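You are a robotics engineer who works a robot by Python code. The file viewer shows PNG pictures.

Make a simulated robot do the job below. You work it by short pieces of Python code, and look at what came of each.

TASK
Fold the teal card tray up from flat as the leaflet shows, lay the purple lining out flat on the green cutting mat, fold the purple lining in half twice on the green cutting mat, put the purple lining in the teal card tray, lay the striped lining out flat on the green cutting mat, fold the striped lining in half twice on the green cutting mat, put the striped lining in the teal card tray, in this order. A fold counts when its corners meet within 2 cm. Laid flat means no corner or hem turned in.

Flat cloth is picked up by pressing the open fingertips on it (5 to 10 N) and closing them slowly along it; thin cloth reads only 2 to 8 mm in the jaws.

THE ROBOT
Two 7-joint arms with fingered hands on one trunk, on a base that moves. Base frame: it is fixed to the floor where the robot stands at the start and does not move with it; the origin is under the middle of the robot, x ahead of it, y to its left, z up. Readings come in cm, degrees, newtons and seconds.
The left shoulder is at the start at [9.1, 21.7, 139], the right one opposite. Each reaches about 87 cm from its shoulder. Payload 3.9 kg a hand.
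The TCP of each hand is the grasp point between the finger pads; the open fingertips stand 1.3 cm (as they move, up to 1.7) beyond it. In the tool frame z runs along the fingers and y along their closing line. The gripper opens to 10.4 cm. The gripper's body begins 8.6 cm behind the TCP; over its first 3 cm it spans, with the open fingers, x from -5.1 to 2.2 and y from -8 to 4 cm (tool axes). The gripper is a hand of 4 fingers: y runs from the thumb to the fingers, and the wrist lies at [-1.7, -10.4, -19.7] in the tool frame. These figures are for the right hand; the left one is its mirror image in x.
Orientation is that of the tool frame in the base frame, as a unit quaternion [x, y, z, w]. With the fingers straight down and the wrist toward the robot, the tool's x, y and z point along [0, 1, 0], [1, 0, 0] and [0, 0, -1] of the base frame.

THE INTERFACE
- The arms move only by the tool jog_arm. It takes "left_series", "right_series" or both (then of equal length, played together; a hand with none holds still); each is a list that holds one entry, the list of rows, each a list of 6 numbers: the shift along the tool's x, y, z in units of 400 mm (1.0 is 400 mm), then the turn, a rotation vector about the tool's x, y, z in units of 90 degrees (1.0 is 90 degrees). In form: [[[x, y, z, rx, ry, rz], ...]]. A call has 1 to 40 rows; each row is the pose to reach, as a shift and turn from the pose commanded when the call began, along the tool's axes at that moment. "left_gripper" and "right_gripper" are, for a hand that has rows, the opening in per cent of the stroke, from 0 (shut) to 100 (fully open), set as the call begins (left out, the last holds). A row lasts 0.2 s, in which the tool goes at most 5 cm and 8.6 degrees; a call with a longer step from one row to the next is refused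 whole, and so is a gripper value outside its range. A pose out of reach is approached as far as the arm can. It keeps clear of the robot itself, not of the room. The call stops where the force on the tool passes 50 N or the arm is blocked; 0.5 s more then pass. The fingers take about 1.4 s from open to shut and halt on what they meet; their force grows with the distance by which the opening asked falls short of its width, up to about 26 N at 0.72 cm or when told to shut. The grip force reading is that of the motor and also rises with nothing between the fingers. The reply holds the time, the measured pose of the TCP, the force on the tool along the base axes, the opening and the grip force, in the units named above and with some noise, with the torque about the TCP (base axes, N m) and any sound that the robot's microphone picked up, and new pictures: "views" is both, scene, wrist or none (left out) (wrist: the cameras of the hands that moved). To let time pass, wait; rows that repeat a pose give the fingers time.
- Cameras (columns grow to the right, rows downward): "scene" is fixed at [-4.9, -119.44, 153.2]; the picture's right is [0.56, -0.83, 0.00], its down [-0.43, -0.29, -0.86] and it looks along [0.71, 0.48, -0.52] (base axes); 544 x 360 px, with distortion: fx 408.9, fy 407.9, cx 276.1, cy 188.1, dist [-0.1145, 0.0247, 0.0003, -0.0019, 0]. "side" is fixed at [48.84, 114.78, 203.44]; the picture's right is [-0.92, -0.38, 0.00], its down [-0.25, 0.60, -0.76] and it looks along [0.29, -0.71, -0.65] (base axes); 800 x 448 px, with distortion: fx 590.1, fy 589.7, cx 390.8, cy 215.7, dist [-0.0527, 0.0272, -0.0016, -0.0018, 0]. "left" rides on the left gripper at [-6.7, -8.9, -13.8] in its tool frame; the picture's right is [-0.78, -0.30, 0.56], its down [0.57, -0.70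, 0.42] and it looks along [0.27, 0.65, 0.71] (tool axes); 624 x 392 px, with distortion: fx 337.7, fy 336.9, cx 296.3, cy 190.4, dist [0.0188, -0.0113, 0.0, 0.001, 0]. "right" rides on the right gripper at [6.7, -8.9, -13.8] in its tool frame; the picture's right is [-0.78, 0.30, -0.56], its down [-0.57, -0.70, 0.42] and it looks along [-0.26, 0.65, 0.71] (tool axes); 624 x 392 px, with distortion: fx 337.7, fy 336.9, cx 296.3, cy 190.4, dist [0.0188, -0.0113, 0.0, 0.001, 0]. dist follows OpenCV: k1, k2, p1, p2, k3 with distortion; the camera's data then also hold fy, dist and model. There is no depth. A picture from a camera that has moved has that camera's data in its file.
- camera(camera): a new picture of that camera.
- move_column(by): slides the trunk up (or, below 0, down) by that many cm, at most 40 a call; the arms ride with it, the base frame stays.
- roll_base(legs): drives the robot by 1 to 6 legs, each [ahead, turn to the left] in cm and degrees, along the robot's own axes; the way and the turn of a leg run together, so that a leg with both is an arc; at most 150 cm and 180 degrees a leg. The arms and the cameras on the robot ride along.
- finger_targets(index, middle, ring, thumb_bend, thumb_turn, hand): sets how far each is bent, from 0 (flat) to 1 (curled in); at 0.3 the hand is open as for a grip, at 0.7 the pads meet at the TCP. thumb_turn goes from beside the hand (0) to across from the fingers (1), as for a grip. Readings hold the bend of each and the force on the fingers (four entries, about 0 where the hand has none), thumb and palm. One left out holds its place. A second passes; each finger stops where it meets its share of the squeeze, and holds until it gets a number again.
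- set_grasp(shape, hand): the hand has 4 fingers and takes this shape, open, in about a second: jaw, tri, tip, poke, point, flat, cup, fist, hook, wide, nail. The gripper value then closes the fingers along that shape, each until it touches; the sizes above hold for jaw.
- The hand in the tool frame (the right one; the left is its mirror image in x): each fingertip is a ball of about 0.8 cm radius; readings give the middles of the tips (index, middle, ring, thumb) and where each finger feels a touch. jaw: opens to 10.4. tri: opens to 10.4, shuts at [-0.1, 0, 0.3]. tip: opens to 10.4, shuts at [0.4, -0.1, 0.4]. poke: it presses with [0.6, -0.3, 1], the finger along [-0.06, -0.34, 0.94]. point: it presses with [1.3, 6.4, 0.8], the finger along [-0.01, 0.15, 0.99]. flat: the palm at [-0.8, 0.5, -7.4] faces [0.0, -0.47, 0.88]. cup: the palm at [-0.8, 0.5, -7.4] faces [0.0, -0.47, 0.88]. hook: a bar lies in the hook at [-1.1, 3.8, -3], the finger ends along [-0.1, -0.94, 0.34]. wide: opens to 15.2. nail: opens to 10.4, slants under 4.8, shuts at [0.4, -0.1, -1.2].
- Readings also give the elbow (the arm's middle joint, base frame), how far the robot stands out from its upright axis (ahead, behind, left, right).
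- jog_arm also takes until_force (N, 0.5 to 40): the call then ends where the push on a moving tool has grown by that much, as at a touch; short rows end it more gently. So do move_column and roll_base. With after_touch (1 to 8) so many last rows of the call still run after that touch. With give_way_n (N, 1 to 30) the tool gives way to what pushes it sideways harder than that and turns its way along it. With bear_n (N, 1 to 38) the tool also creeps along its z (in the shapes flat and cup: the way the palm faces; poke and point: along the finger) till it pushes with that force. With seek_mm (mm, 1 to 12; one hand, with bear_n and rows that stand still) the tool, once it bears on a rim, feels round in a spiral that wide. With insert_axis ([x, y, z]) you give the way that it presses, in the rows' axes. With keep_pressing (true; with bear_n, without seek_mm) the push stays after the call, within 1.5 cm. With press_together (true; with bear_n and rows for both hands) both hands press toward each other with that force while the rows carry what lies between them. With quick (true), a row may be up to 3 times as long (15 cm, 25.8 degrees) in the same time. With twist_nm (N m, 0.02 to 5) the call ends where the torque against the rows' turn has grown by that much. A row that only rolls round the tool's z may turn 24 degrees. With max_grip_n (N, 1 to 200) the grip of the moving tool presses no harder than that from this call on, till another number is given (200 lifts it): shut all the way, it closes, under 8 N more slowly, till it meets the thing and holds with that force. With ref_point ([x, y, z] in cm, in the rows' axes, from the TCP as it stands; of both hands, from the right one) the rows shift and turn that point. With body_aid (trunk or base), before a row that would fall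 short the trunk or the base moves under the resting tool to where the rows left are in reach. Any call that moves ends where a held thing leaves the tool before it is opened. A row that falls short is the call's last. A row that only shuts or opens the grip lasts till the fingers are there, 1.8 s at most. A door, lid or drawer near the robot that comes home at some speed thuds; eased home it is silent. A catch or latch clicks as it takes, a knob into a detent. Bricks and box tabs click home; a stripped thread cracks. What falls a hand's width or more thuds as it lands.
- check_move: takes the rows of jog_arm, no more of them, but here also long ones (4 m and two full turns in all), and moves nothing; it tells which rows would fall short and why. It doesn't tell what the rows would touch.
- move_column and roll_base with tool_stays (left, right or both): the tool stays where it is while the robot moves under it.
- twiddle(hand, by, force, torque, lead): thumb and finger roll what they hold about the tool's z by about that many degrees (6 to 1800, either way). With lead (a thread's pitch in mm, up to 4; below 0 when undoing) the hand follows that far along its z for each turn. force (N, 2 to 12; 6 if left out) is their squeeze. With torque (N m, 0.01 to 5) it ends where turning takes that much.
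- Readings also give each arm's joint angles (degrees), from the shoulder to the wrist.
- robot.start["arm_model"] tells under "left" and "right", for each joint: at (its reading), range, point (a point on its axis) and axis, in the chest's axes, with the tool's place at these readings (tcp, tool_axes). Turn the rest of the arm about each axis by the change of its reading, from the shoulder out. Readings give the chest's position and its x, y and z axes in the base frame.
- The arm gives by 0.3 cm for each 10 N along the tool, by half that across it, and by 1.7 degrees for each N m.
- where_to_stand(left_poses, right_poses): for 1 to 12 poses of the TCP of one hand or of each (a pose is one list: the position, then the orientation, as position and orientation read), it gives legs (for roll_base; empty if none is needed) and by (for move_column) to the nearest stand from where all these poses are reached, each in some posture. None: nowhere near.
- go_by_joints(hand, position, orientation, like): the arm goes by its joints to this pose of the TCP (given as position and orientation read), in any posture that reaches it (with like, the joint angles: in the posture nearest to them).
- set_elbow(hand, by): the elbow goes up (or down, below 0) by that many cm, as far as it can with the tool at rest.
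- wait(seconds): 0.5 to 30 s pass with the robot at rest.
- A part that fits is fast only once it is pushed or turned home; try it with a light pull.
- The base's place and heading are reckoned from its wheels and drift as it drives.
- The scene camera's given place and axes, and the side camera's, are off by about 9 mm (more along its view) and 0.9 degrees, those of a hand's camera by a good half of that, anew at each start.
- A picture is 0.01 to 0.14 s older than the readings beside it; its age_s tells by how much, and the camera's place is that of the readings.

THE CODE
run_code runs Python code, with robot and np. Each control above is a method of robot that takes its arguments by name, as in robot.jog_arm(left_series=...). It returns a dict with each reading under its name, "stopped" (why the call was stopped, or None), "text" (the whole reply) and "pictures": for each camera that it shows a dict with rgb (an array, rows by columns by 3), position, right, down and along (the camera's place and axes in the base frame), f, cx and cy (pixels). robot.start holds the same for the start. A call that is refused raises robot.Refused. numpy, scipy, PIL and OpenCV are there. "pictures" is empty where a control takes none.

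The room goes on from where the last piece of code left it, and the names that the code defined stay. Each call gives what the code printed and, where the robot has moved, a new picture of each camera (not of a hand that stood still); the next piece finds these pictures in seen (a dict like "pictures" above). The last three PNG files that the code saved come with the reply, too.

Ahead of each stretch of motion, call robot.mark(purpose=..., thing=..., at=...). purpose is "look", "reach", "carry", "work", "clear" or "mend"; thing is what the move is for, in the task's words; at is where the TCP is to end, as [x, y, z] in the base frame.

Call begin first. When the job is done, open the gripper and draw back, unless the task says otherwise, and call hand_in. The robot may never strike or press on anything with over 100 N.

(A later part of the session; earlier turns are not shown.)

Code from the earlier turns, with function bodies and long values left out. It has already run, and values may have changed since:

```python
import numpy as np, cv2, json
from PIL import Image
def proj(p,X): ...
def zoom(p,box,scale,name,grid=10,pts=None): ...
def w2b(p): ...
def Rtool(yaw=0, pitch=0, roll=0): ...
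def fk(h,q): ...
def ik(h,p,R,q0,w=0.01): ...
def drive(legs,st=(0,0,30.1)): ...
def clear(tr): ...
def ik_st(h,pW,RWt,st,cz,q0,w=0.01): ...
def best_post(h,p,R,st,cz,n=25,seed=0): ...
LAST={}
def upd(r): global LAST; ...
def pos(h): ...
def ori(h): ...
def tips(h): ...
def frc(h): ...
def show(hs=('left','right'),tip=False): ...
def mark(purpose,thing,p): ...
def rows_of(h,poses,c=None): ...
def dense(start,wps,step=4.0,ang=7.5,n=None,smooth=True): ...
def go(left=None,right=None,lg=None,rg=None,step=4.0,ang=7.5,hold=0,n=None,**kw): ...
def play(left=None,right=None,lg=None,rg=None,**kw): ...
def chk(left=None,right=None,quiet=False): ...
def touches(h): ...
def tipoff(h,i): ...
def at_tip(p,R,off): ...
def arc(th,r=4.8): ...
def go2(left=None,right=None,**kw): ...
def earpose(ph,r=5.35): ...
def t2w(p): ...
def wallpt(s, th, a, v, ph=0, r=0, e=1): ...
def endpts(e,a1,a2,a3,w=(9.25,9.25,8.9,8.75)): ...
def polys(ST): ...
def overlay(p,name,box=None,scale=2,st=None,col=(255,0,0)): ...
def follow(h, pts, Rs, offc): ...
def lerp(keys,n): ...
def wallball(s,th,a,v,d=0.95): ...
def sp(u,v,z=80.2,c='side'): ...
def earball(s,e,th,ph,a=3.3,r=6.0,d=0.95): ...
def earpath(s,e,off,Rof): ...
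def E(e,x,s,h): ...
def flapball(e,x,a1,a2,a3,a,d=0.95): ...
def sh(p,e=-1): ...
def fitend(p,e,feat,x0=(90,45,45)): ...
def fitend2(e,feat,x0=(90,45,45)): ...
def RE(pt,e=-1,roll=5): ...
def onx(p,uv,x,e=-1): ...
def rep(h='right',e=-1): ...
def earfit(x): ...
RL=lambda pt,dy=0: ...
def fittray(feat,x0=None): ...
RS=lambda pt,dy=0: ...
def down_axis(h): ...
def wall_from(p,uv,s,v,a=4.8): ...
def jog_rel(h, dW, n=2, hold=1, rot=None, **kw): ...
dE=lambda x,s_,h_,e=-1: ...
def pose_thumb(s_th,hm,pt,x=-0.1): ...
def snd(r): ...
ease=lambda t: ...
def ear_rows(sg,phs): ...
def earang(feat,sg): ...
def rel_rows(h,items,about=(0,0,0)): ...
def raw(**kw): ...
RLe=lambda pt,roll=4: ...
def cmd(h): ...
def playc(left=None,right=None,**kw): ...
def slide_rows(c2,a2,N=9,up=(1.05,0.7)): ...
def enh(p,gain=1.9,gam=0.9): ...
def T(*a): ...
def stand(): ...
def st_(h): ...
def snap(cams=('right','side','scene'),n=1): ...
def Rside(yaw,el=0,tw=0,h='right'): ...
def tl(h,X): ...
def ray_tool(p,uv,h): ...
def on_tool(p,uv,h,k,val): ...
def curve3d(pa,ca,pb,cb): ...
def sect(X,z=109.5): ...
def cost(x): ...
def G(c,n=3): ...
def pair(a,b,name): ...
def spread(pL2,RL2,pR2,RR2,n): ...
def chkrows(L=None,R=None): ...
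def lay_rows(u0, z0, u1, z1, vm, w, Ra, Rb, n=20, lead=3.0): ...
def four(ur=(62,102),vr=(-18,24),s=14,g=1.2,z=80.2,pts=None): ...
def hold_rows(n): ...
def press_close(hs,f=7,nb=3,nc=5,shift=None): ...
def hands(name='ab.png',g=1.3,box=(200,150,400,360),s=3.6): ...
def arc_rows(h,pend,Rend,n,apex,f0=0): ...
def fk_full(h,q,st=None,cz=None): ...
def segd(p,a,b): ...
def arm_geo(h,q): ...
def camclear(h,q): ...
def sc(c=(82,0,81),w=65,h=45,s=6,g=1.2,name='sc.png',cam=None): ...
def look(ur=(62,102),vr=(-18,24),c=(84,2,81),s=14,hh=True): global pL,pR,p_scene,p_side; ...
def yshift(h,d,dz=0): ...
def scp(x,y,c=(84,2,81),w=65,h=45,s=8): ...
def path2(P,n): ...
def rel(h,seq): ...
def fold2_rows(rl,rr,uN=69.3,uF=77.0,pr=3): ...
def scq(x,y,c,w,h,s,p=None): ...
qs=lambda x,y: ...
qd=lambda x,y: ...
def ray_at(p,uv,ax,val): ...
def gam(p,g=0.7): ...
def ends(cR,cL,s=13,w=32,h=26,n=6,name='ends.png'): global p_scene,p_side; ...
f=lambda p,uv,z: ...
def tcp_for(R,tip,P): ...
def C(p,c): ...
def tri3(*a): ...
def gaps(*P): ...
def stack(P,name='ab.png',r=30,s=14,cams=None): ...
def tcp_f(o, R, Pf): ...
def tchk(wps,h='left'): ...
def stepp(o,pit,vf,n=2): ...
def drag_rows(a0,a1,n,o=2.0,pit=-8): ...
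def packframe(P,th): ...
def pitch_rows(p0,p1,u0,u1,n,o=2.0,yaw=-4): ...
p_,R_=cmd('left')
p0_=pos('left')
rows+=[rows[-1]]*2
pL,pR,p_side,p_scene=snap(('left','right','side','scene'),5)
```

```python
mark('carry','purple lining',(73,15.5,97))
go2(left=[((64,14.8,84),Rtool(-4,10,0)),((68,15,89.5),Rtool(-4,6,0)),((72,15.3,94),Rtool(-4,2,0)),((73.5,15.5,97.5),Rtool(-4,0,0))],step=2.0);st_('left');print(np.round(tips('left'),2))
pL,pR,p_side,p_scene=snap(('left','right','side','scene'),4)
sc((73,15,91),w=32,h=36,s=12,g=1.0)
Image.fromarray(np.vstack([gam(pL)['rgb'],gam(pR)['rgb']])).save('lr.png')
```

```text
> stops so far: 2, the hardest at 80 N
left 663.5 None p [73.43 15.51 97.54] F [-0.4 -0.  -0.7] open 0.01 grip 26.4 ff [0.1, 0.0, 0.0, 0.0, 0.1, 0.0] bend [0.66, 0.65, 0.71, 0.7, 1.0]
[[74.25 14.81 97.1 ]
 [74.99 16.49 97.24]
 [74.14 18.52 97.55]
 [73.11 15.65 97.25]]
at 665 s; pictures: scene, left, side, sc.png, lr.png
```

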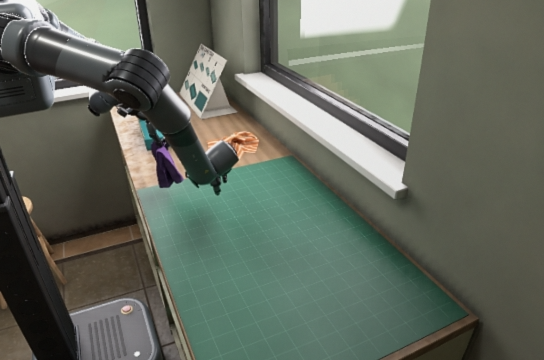

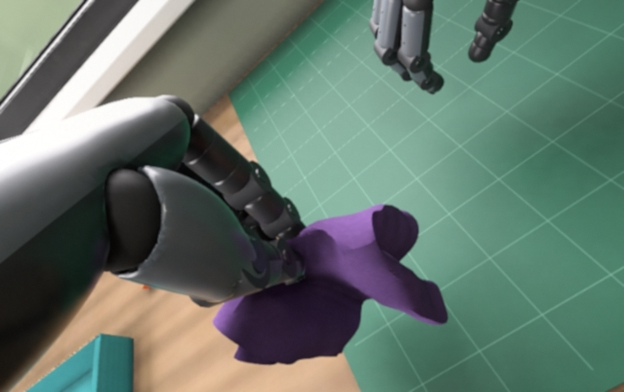

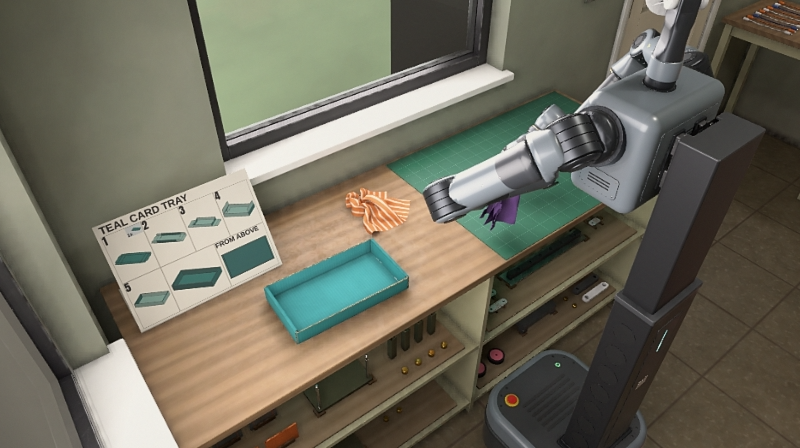

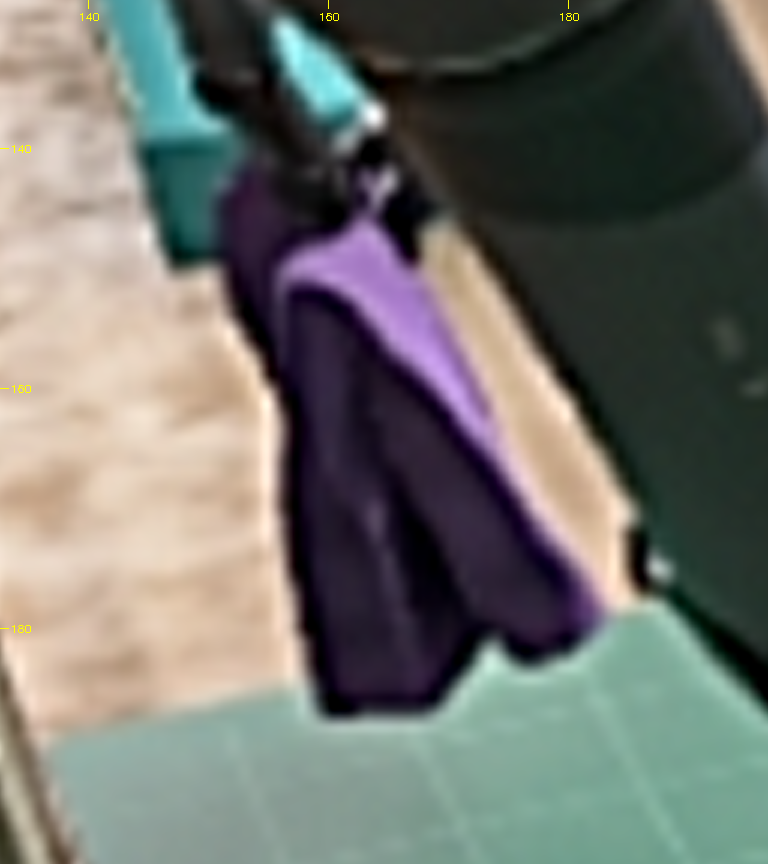

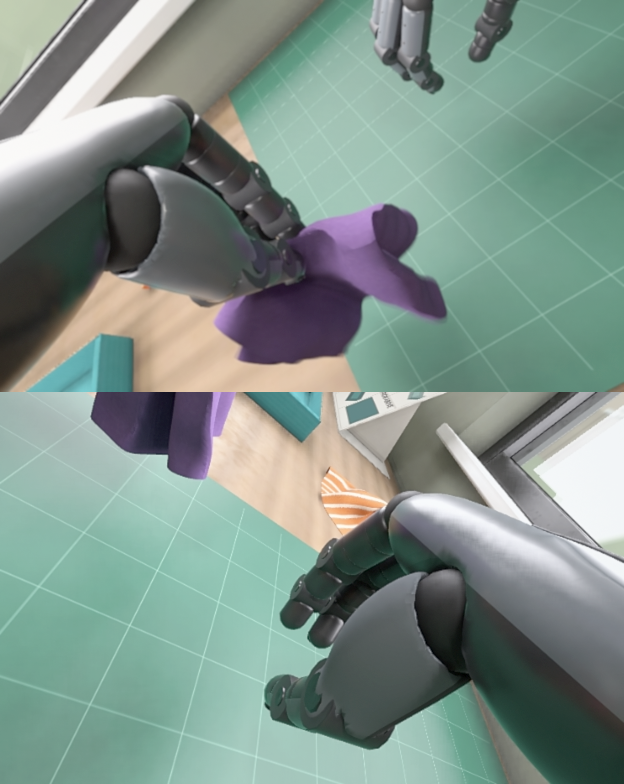

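```python
pL,pR,p_side,p_scene=snap(('left','right','side','scene'),5)
zoom(gam(pL,0.6),(200,180,470,380),4,'z.png',10)
zoom(gam(pR,0.6),(70,0,260,100),5.5,'z2.png',10)
c=np.ravel(proj(p_side,w2b([73,15,89])));zoom(gam(p_side,0.6),(c[0]-30,c[1]-25,c[0]+30,c[1]+25),16,'z3.png',10)
for uv in ((447,322),(430,280),(365,298),(360,320),(343,355),(290,363),(236,358),(214,320),(417,225),(400,256),(380,207)):
    print(uv,ray_at(pL,uv,2,85))
```

```text
(447, 322) [69.7 12.2 85. ]
(430, 280) [72.5 11.5 85. ]
(365, 298) [74.2 16.4 85. ]
(360, 320) [73.  17.6 85. ]
(343, 355) [71.5 20.1 85. ]
(290, 363) [73.3 24.7 85. ]
(236, 358) [76.4 30.  85. ]
(214, 320) [81.2 31.5 85. ]
(417, 225) [76.6  9.7 85. ]
(400, 256) [75.3 12.2 85. ]
(380, 207) [80.  11.2 85. ]
at 665 s; pictures: z.png, z2.png, z3.png
```

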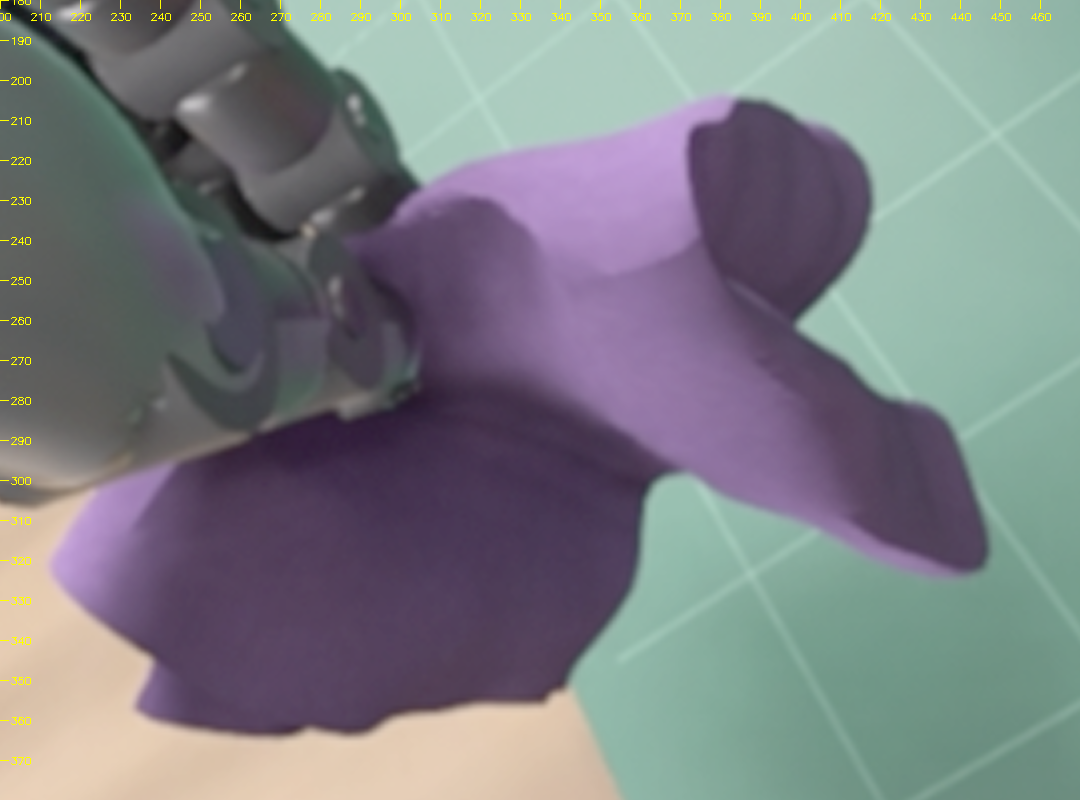

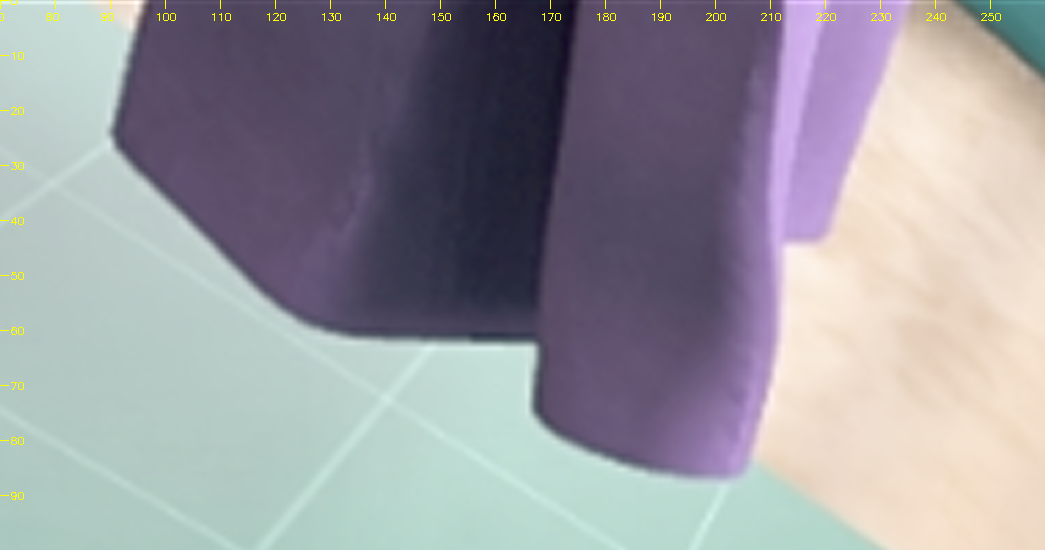

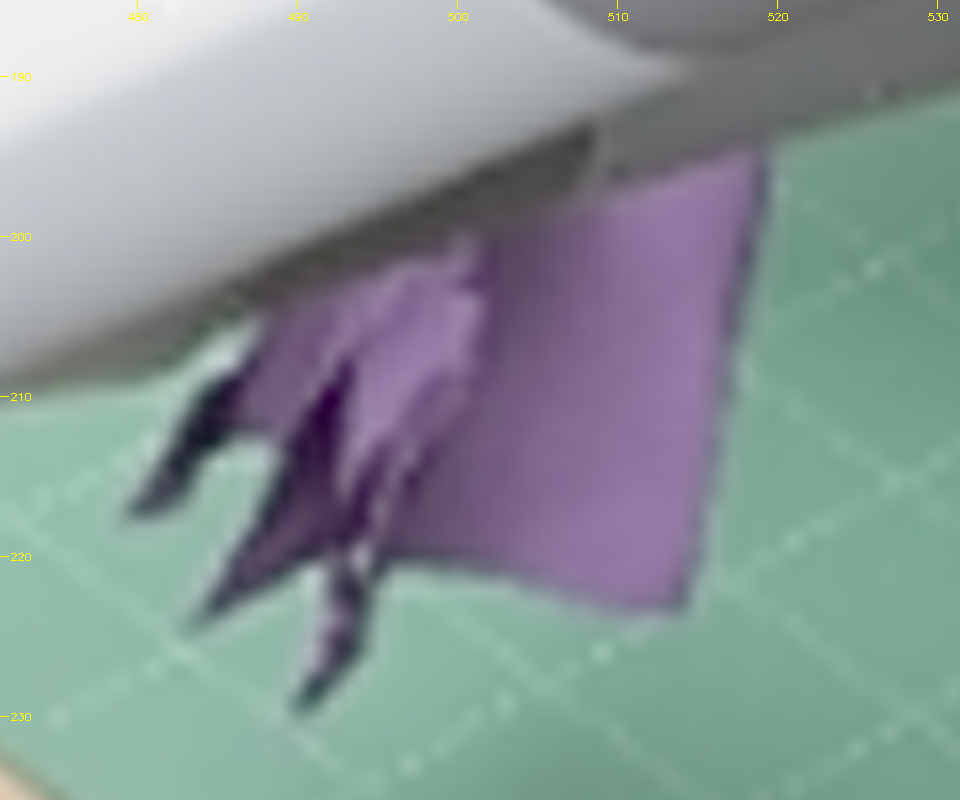

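```python
mark('mend','purple lining',(67,13,82.8))
yw=-4
go2(left=[((79,14,97.5),Rtool(yw,0,0)),((84.5,13,96.3),Rtool(yw,2,0))],step=2.5)
P=[(84.5,96.3,2),(83,94,5),(80.5,92,9),(77.5,90,14),(74.5,87.8,20),(71.5,85.5,26),(69,83.7,31),(67,82.8,33)]
P=np.array(P,float);Q=path2(P,16)
rows=[(np.array([q[0],13,q[1]]),Rtool(yw,q[2],0)) for q in Q]
print(chkrows(rows))
play(rows[:8],None);st_('left')
pL,pR,p_side,p_scene=snap(('left','right','side','scene'),3)
Image.fromarray(np.vstack([gam(pL)['rgb'],gam(pR)['rgb']])).save('lr.png')
sc((79,13,85),w=36,h=30,s=12,g=1.0)
```

```text
> stops so far: 2, the hardest at 80 N
True
  > stops so far: 2, the hardest at 80 N
left 669.5 None p [76.05 13.11 88.9 ] F [ 0.5  0.6 -0.2] open 0.01 grip 26.2 ff [0.1, 0.1, 0.1, 0.1, 0.1, 0.1] bend [0.66, 0.65, 0.71, 0.7, 1.0]
at 670 s; pictures: scene, left, side, lr.png, sc.png
```

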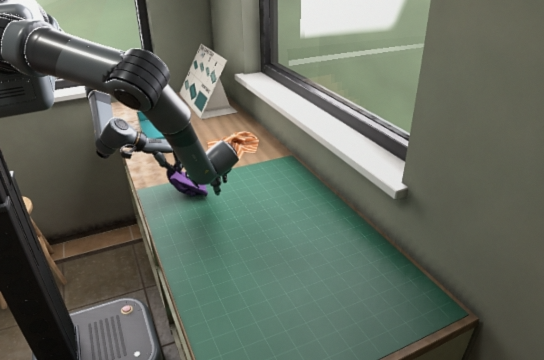

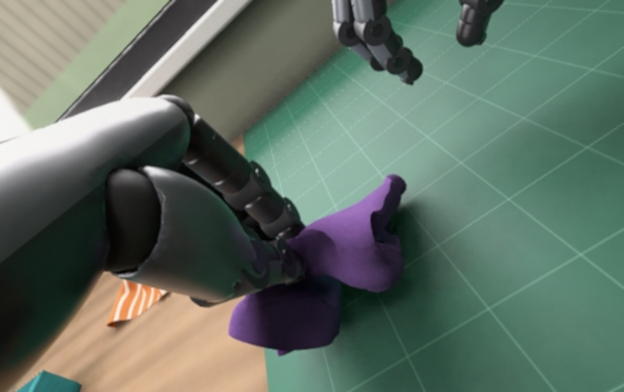

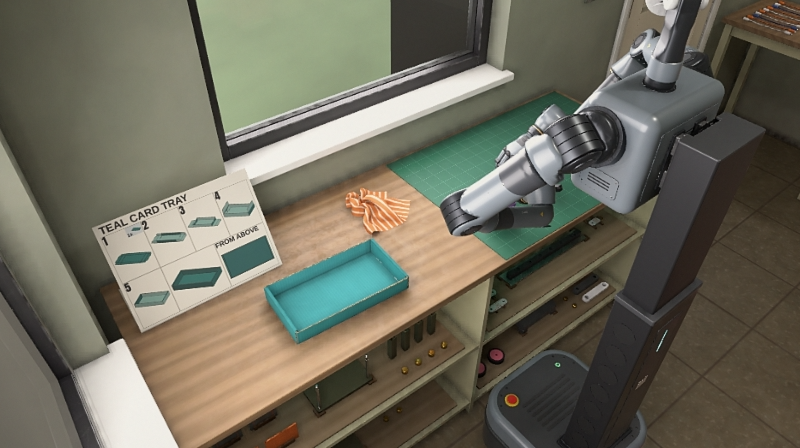

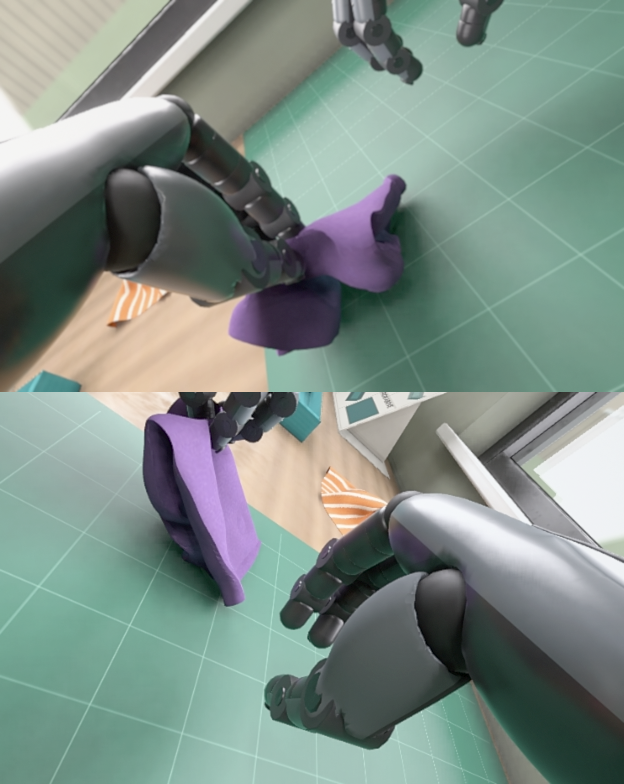

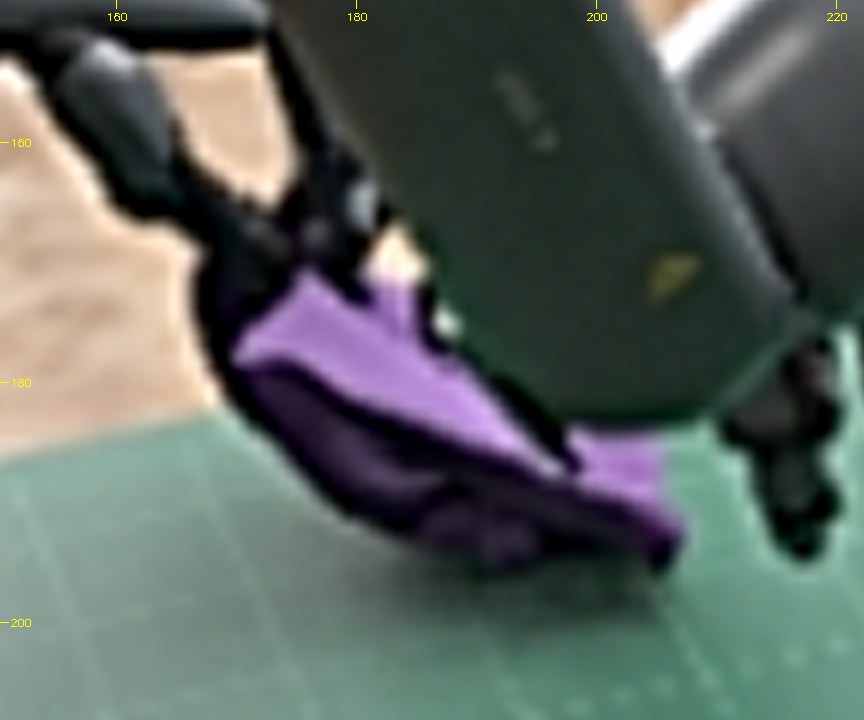

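```python
zoom(gam(pR,0.65),(120,0,300,230),4.5,'z2.png',10);zoom(gam(pL,0.6),(210,160,430,370),4.5,'z.png',10)
```

```text
at 670 s; pictures: z2.png, z.png
```

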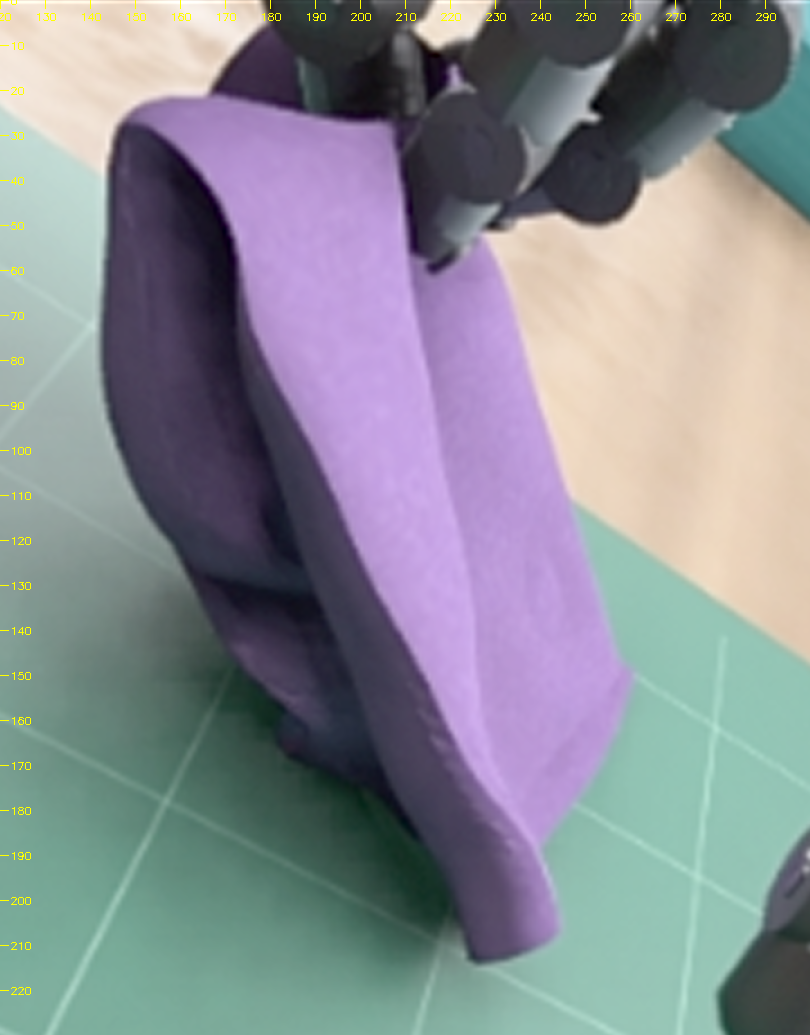

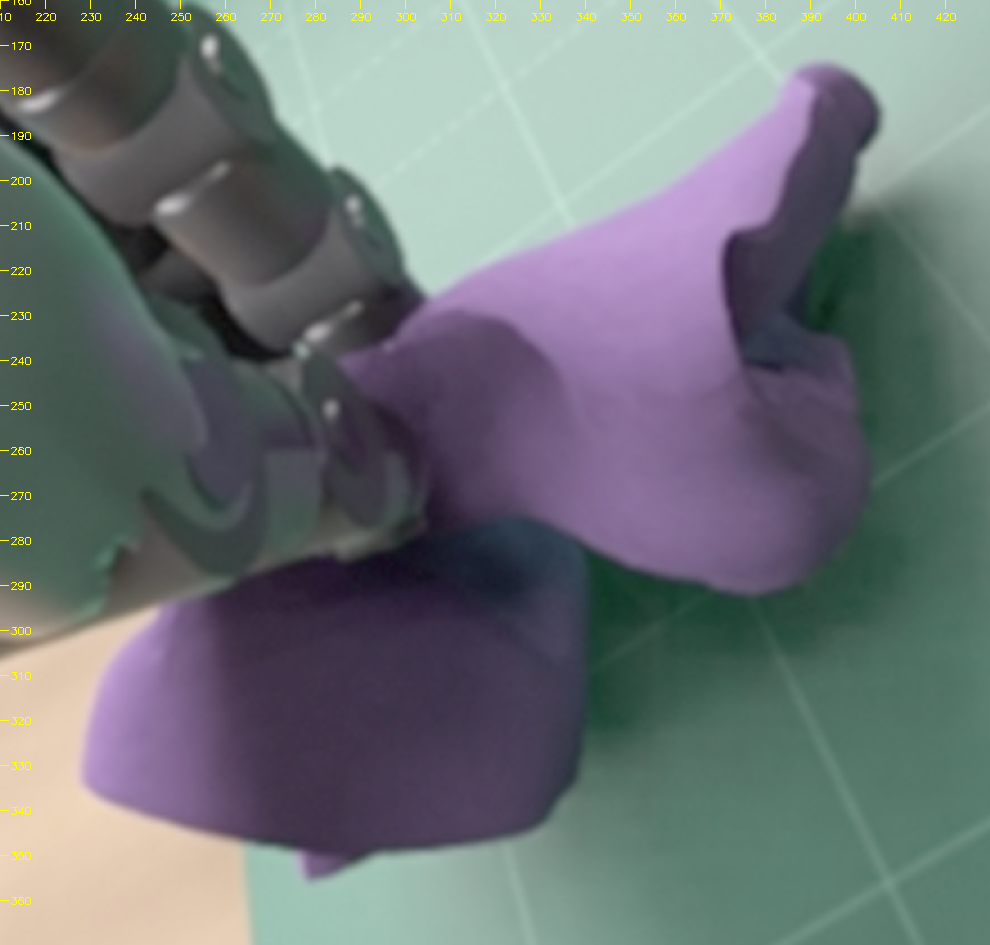

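```python
Lw=[((79,11,94),Rtool(-15,10,0)),((84,5,98),Rtool(-50,2,0)),((87,0,98),Rtool(-90,0,0))]
Rw=[((81,-9,91),Rtool(84,10,-12)),((75,-9,95),Rtool(88,6,-25)),((74,-2,97),Rtool(90,3,-35))]
print(chk(Lw,Rw))
for u in (84,88):
    print(u,chk(Lw+[((u,-2,95),Rtool(-90,0,0)),((u,14,83),Rtool(-90,25,0))],Rw+[((u-9,-2,95),Rtool(90,3,-25)),((u-9,14,83),Rtool(90,-20,-25))],True))
```

```text
every row is in reach
True
84 True
88 True
at 670 s; pictures: scene, side
```

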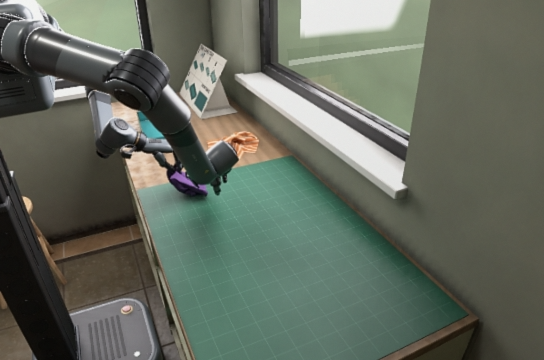

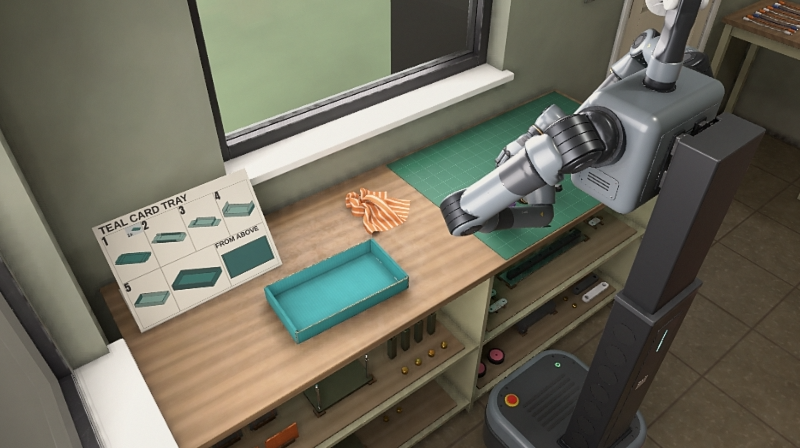

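```python
def hand_pts(h,p,R,o):
    y=o/2+0.8;S=[]
    def cap(a,b,r0,r1,n=6):
        for t in np.linspace(0,1,n): S.append((*(np.array(a,float)*(1-t)+np.array(b,float)*t),r0*(1-t)+r1*t))
    w=o/10.4
    for x0,x1 in ((0.7+0.5*w,1.2),(-1.1,-1.3),(-3-0.5*w,-3.8)):
        mid=((x0+x1)/2,max(y+1.2,3.2),-4);cap((x0,y,0.3),mid,0.9,1.2,4);cap(mid,(x1,2.8,-8.6),1.2,1.3,4)
    cap((0,-y,0.2),(0.3,-min(y+2.2,5.8),-4),1.0,1.4,4);cap((0.3,-min(y+2.2,5.8),-4),(0.3,-5,-9),1.4,2.0,4)
    cap((-1.4,-1.5,-11),(-1.7,-10.4,-19.7),3.8,5.0,6)
    S.append((6.7,-8.9,-13.8,3.0));S.append((6.9,-10.2,-15.2,3.0))
    S=np.array(S)
    if h=='left': S[:,0]*=-1
    return np.array(p)+R.apply(S[:,:3]),S[:,3]
def hh(L,R,oL=0,oR=0):
    out=[]
    for (pl,Rl),(pr,Rr) in zip(L,R):
        a,ra=hand_pts('left',pl,Rl,oL);b,rb=hand_pts('right',pr,Rr,oR)
        d=np.linalg.norm(a[:,None]-b[None],axis=2)-ra[:,None]-rb[None]
        i,j=np.unravel_index(d.argmin(),d.shape);out.append((round(float(d.min()),1),int(i),int(j)))
    return out
def both(Lw,Rw,step=4.0,ang=7.5,n=None):
    L=dense(cmd('left'),Lw,step,ang,n);R=dense(cmd('right'),Rw,step,ang,n);m=max(len(L),len(R))
    return dense(cmd('left'),Lw,step,ang,m),dense(cmd('right'),Rw,step,ang,m)
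L,R=both(Lw,Rw,3.0,7.0)
print(len(L),hh(L,R,0,5))
print('fold2',hh([((82,0,82),Rtool(-90,1,0))],[((74.2,0,82),Rtool(90,3.5,-15))],5.7,5.7))
for d,ro in ((5,-35),(5,-45),(5.5,-35),(9,-15),(9,-25)):
    print(d,ro,hh([((87,0,98),Rtool(-90,0,0))],[((87-d,0,97.5),Rtool(90,3,ro))],0,4),hh([((87,0,98),Rtool(-90,0,0))],[((87-d,0,97.5),Rtool(90,3,ro))],0,0))
```

```text
13 [(8.3, 3, 3), (8.4, 2, 3), (8.5, 2, 3), (8.8, 2, 3), (9.1, 2, 11), (7.9, 3, 19), (7.3, 2, 19), (7.4, 3, 19), (8.1, 3, 19), (7.3, 2, 17), (6.6, 1, 16), (6.9, 1, 16), (7.9, 1, 16)]
fold2 [(2.5, 29, 19)]
5 -35 [(0.3, 26, 16)] [(0.4, 25, 16)]
5 -45 [(0.4, 26, 16)] [(0.7, 25, 16)]
5.5 -35 [(0.7, 26, 16)] [(0.9, 25, 16)]
9 -15 [(3.7, 29, 19)] [(3.8, 0, 16)]
9 -25 [(3.9, 26, 16)] [(3.9, 0, 16)]
at 670 s; pictures: none, as the robot has not moved
```

```python
mark('mend','purple lining',(87,0,98))
play(L,R,rg=45);st_('left');st_('right')
pL,pR,p_side,p_scene=snap(('left','right','side','scene'),4)
Image.fromarray(np.vstack([gam(pL)['rgb'],gam(pR)['rgb']])).save('lr.png')
sc((84,0,92),w=36,h=36,s=12,g=1.0)
```

```text
> stops so far: 2, the hardest at 80 N
left 673.2 None p [87.   -0.29 98.1 ] F [-0.3 -0.2 -0.3] open 0.01 grip 26.5 ff [0.0, 0.0, 0.0, 0.0, 0.0, 0.1] bend [0.66, 0.64, 0.71, 0.7, 1.0]
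right 673.2 None p [74.13 -2.1  97.17] F [0.9 0.2 0.4] open 4.57 grip 0.1 ff [0.1, 0.1, 0.0, 0.1, 0.0, 0.0] bend [0.52, 0.52, 0.52, 0.53, 1.0]
at 675 s; pictures: scene, right, left, side, lr.png, sc.png
```

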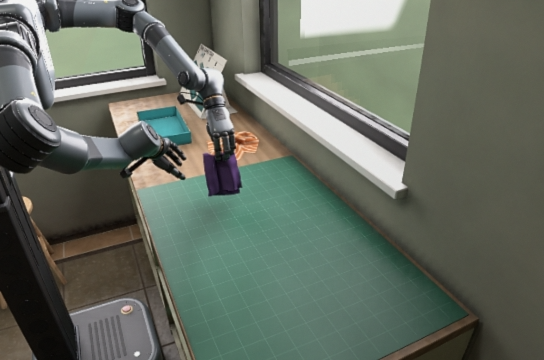

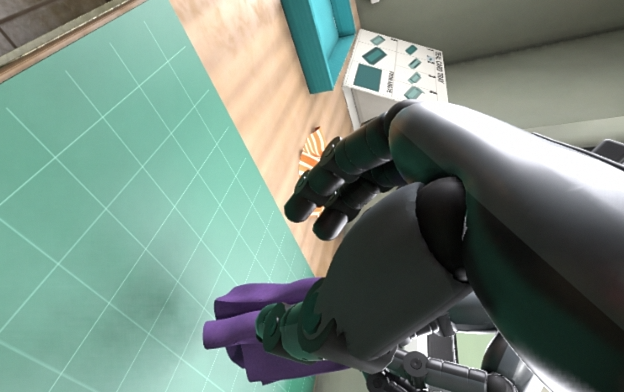

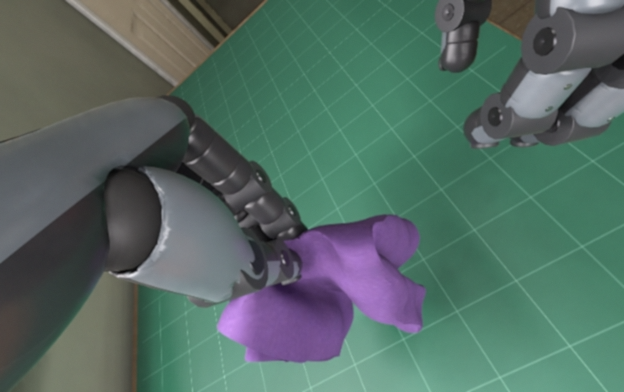

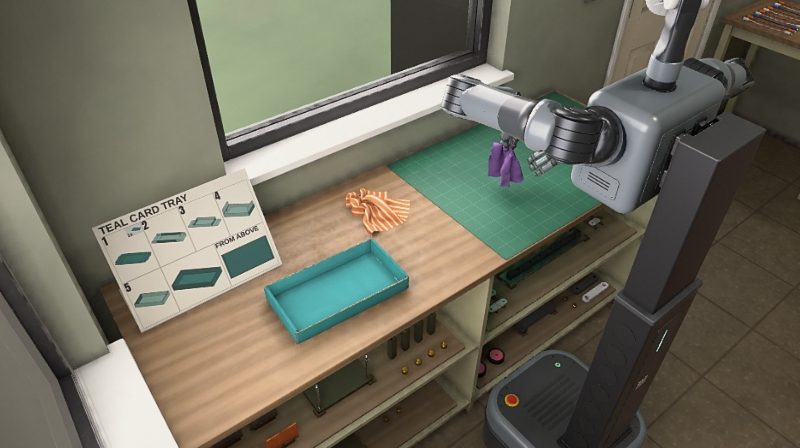

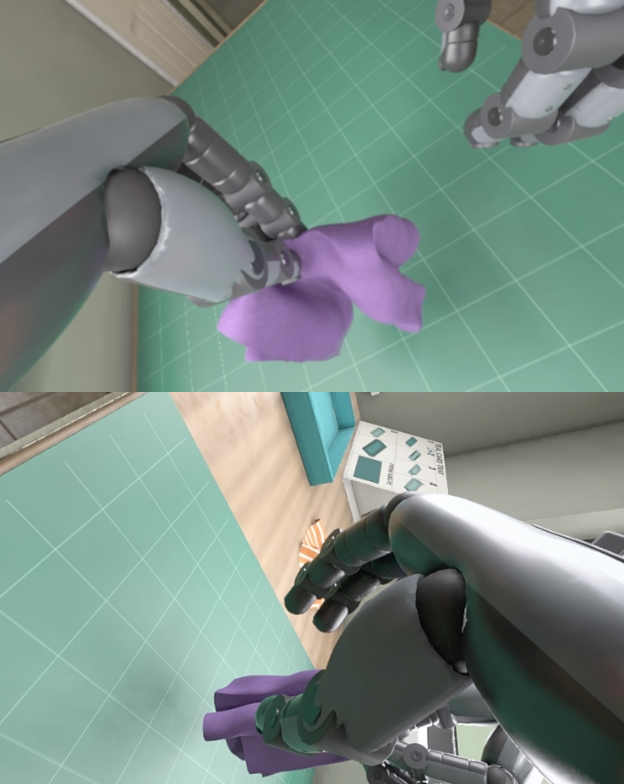

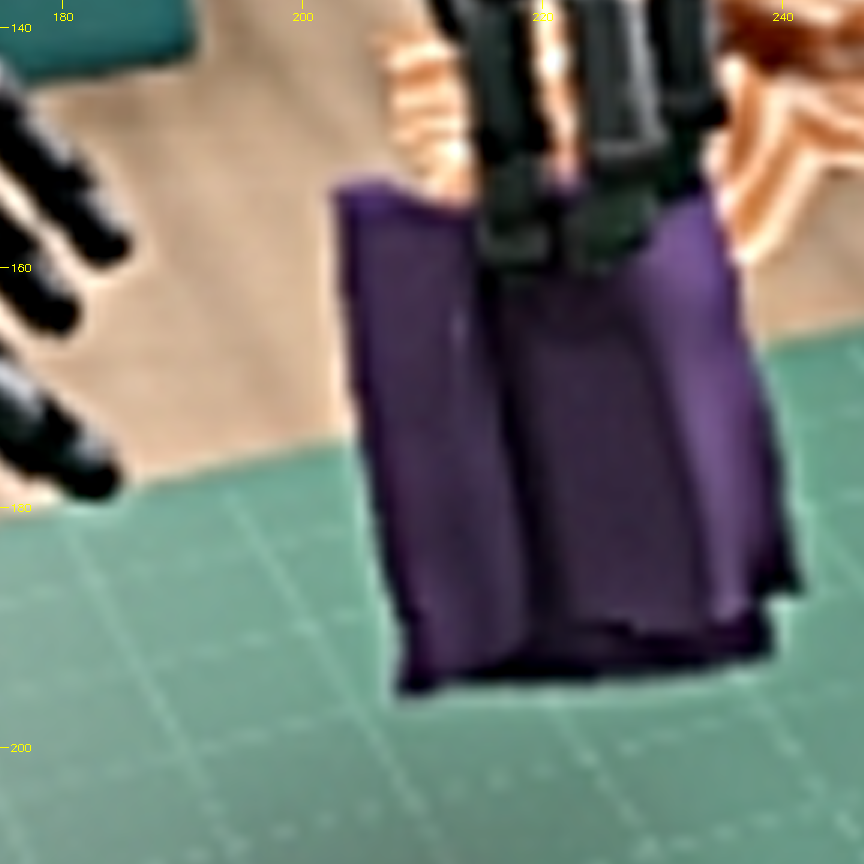

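```python
zoom(gam(pL,0.85),(270,190,440,345),6,'z.png',10)
c=np.ravel(proj(p_side,w2b([85,0,92])));zoom(gam(p_side,0.7),(c[0]-30,c[1]-30,c[0]+30,c[1]+30),16,'z3.png',10)
for uv in ((377,245),(375,228),(385,258)):
    print(uv,T((pL,uv),(p_scene,(203,154))))
```

```text
(377, 245) (array([82.8,  2.1, 98.1]), array([[-0.5,  0.2],
       [-0.1,  0. ]]))
(375, 228) (array([82.5,  1.5, 98.4]), array([[-2.6,  0.9],
       [-0.4,  0.1]]))
(385, 258) (array([82.8,  2.7, 97.8]), array([[-1.8,  0.6],
       [-0.2,  0.1]]))
at 675 s; pictures: z.png, z3.png
```

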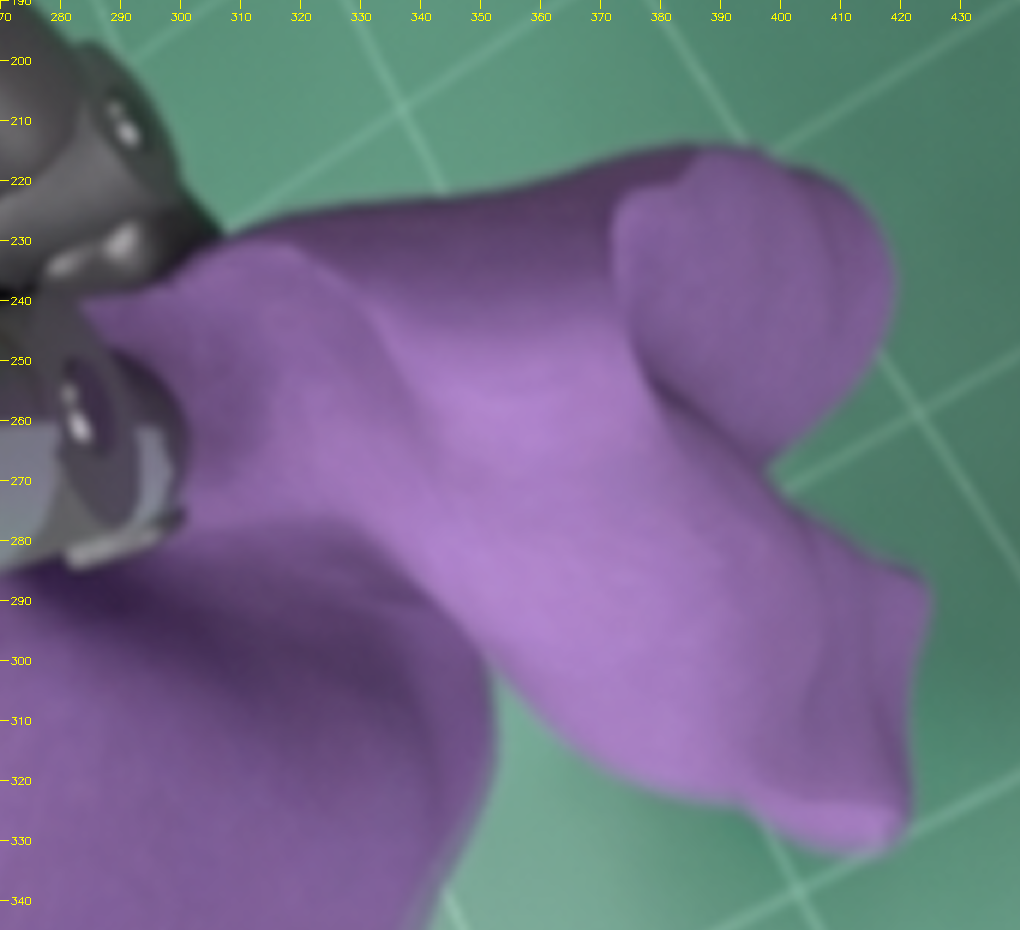

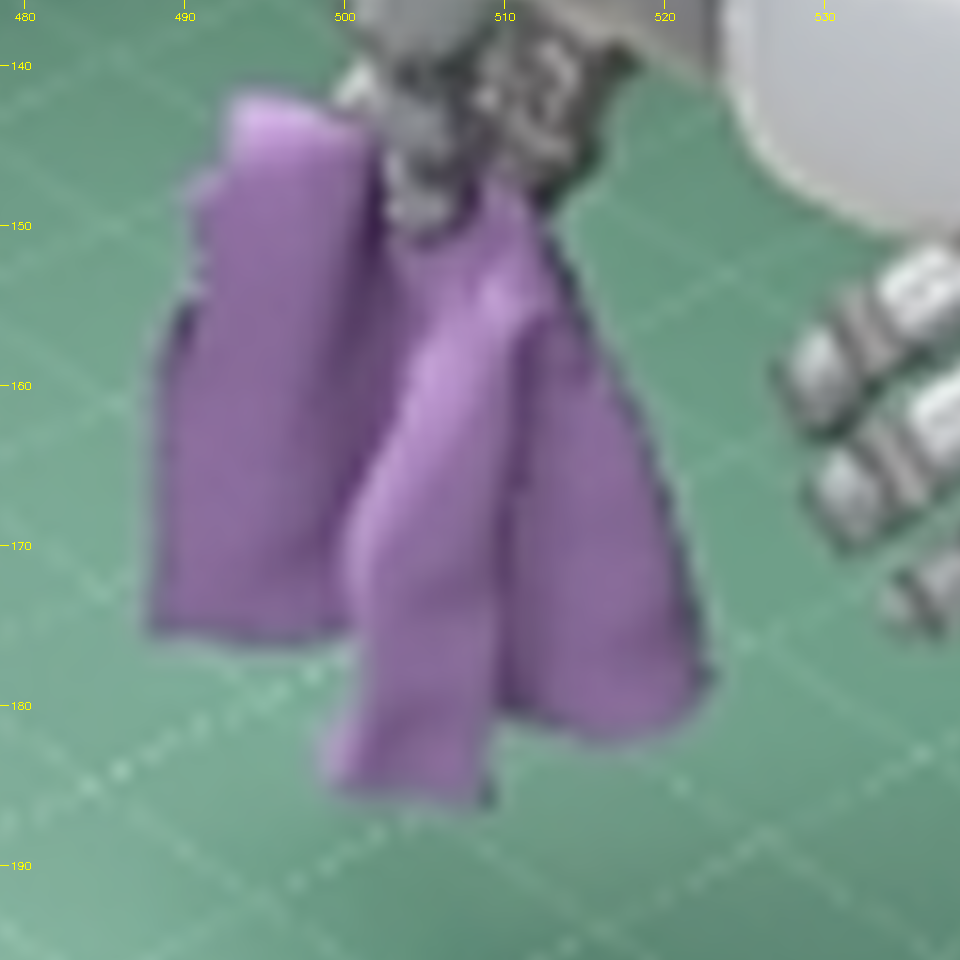

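```python
mark('reach','purple lining',(83.8,1.4,96.6))
r=upd(robot.set_grasp(shape='tip',hand='right'));st_('right');print(LAST['right_fingertips'])
pL,p_scene,p_side=snap(('left','scene','side'),3)
sc((74,-2,100),w=45,h=36,s=10,g=1.3)
Image.fromarray(gam(pL)['rgb']).save('lr.png')
```

```text
right 675.4 None p [74.1  -2.09 97.  ] F [ 0.4 -0.6  0.1] open 9.17 grip 0.1 ff [0.0, 0.1, 0.1, 0.0, 0.0, 0.1] bend [0.33, 0.9, 0.93, 0.35, 0.98]
[[1.24, 5.65, 0.32], [-1.02, -0.36, -4.08], [-2.99, -0.6, -4.98], [-0.06, -5.89, 0.05]]
at 680 s; pictures: scene, right, side, sc.png, lr.png
```

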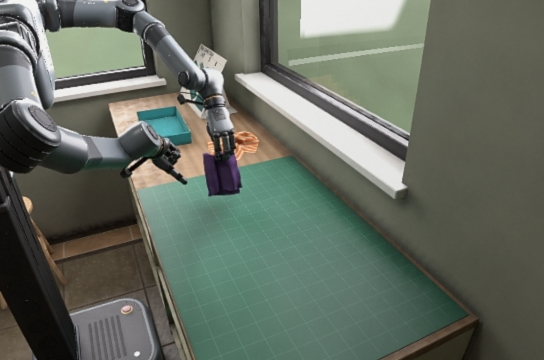

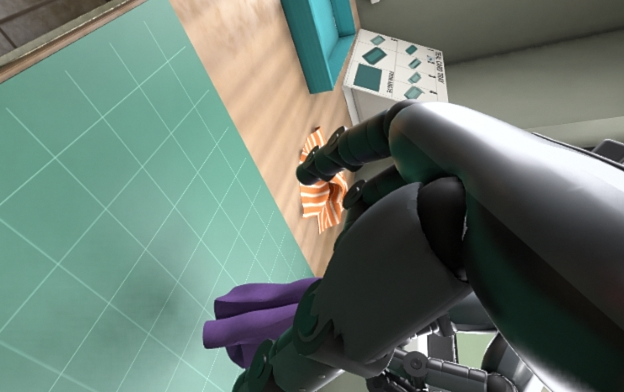

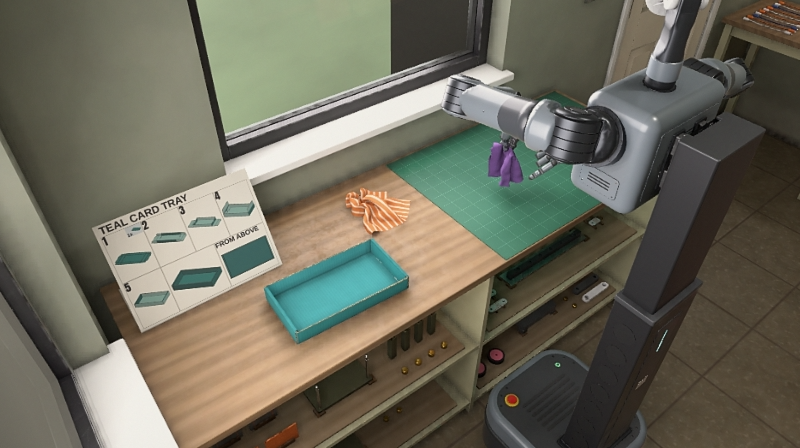

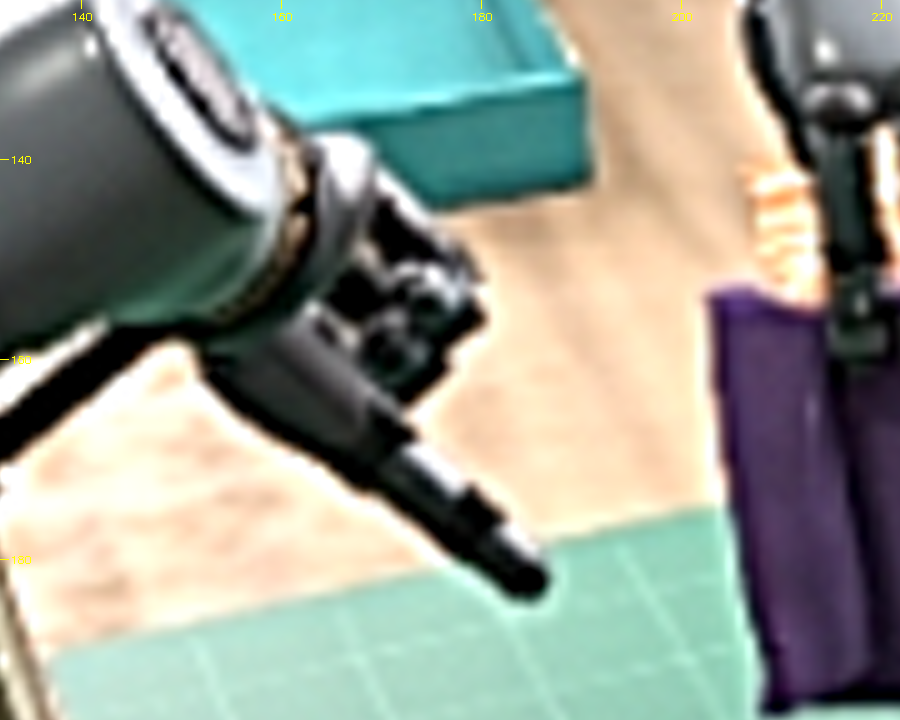

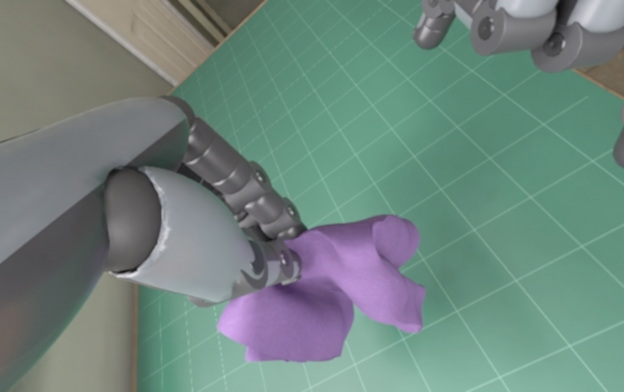

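```python
pL,pR,p_scene,p_side=snap(('left','right','scene','side'),6)
zoom(gam(pR,0.7),(190,265,330,392),7,'z2.png',10)
sc((85,0,92),w=24,h=28,s=17,g=1.8)
print('top near',T((p_scene,(208.3,195.3)),(p_side,(522.7,178.3))),T((p_scene,(208.3,195.3)),(pL,(387,215))))
print('bot near',T((p_side,(509.3,186)),(pL,(425,288))),T((p_side,(499,184)),(pL,(418,330))))
print('nose',T((p_side,(511,156.3)),(pL,(374,240))),T((p_side,(509.5,154)),(pL,(360,255))))
```

```text
top near (array([81.5, -4. , 87.2]), array([[ 0.1, -0.1],
       [ 0.1,  0.1]])) (array([82. , -4.6, 87.6]), array([[ 2.3, -0.8],
       [ 8.9, -3.5]]))
bot near (array([83.4,  0.4, 84.9]), array([[-0.8,  0. ],
       [ 0.7, -3.4]])) (array([85.4,  3. , 85.8]), array([[-0.1, -0. ],
       [ 0.2, -0.6]]))
nose (array([82.9,  1.8, 97.7]), array([[ 0.6, -0.1],
       [-0.3,  4.1]])) (array([83.5,  2.2, 98.4]), array([[-0. ,  0. ],
       [ 0. , -0.2]]))
at 695 s; pictures: z2.png, sc.png
```

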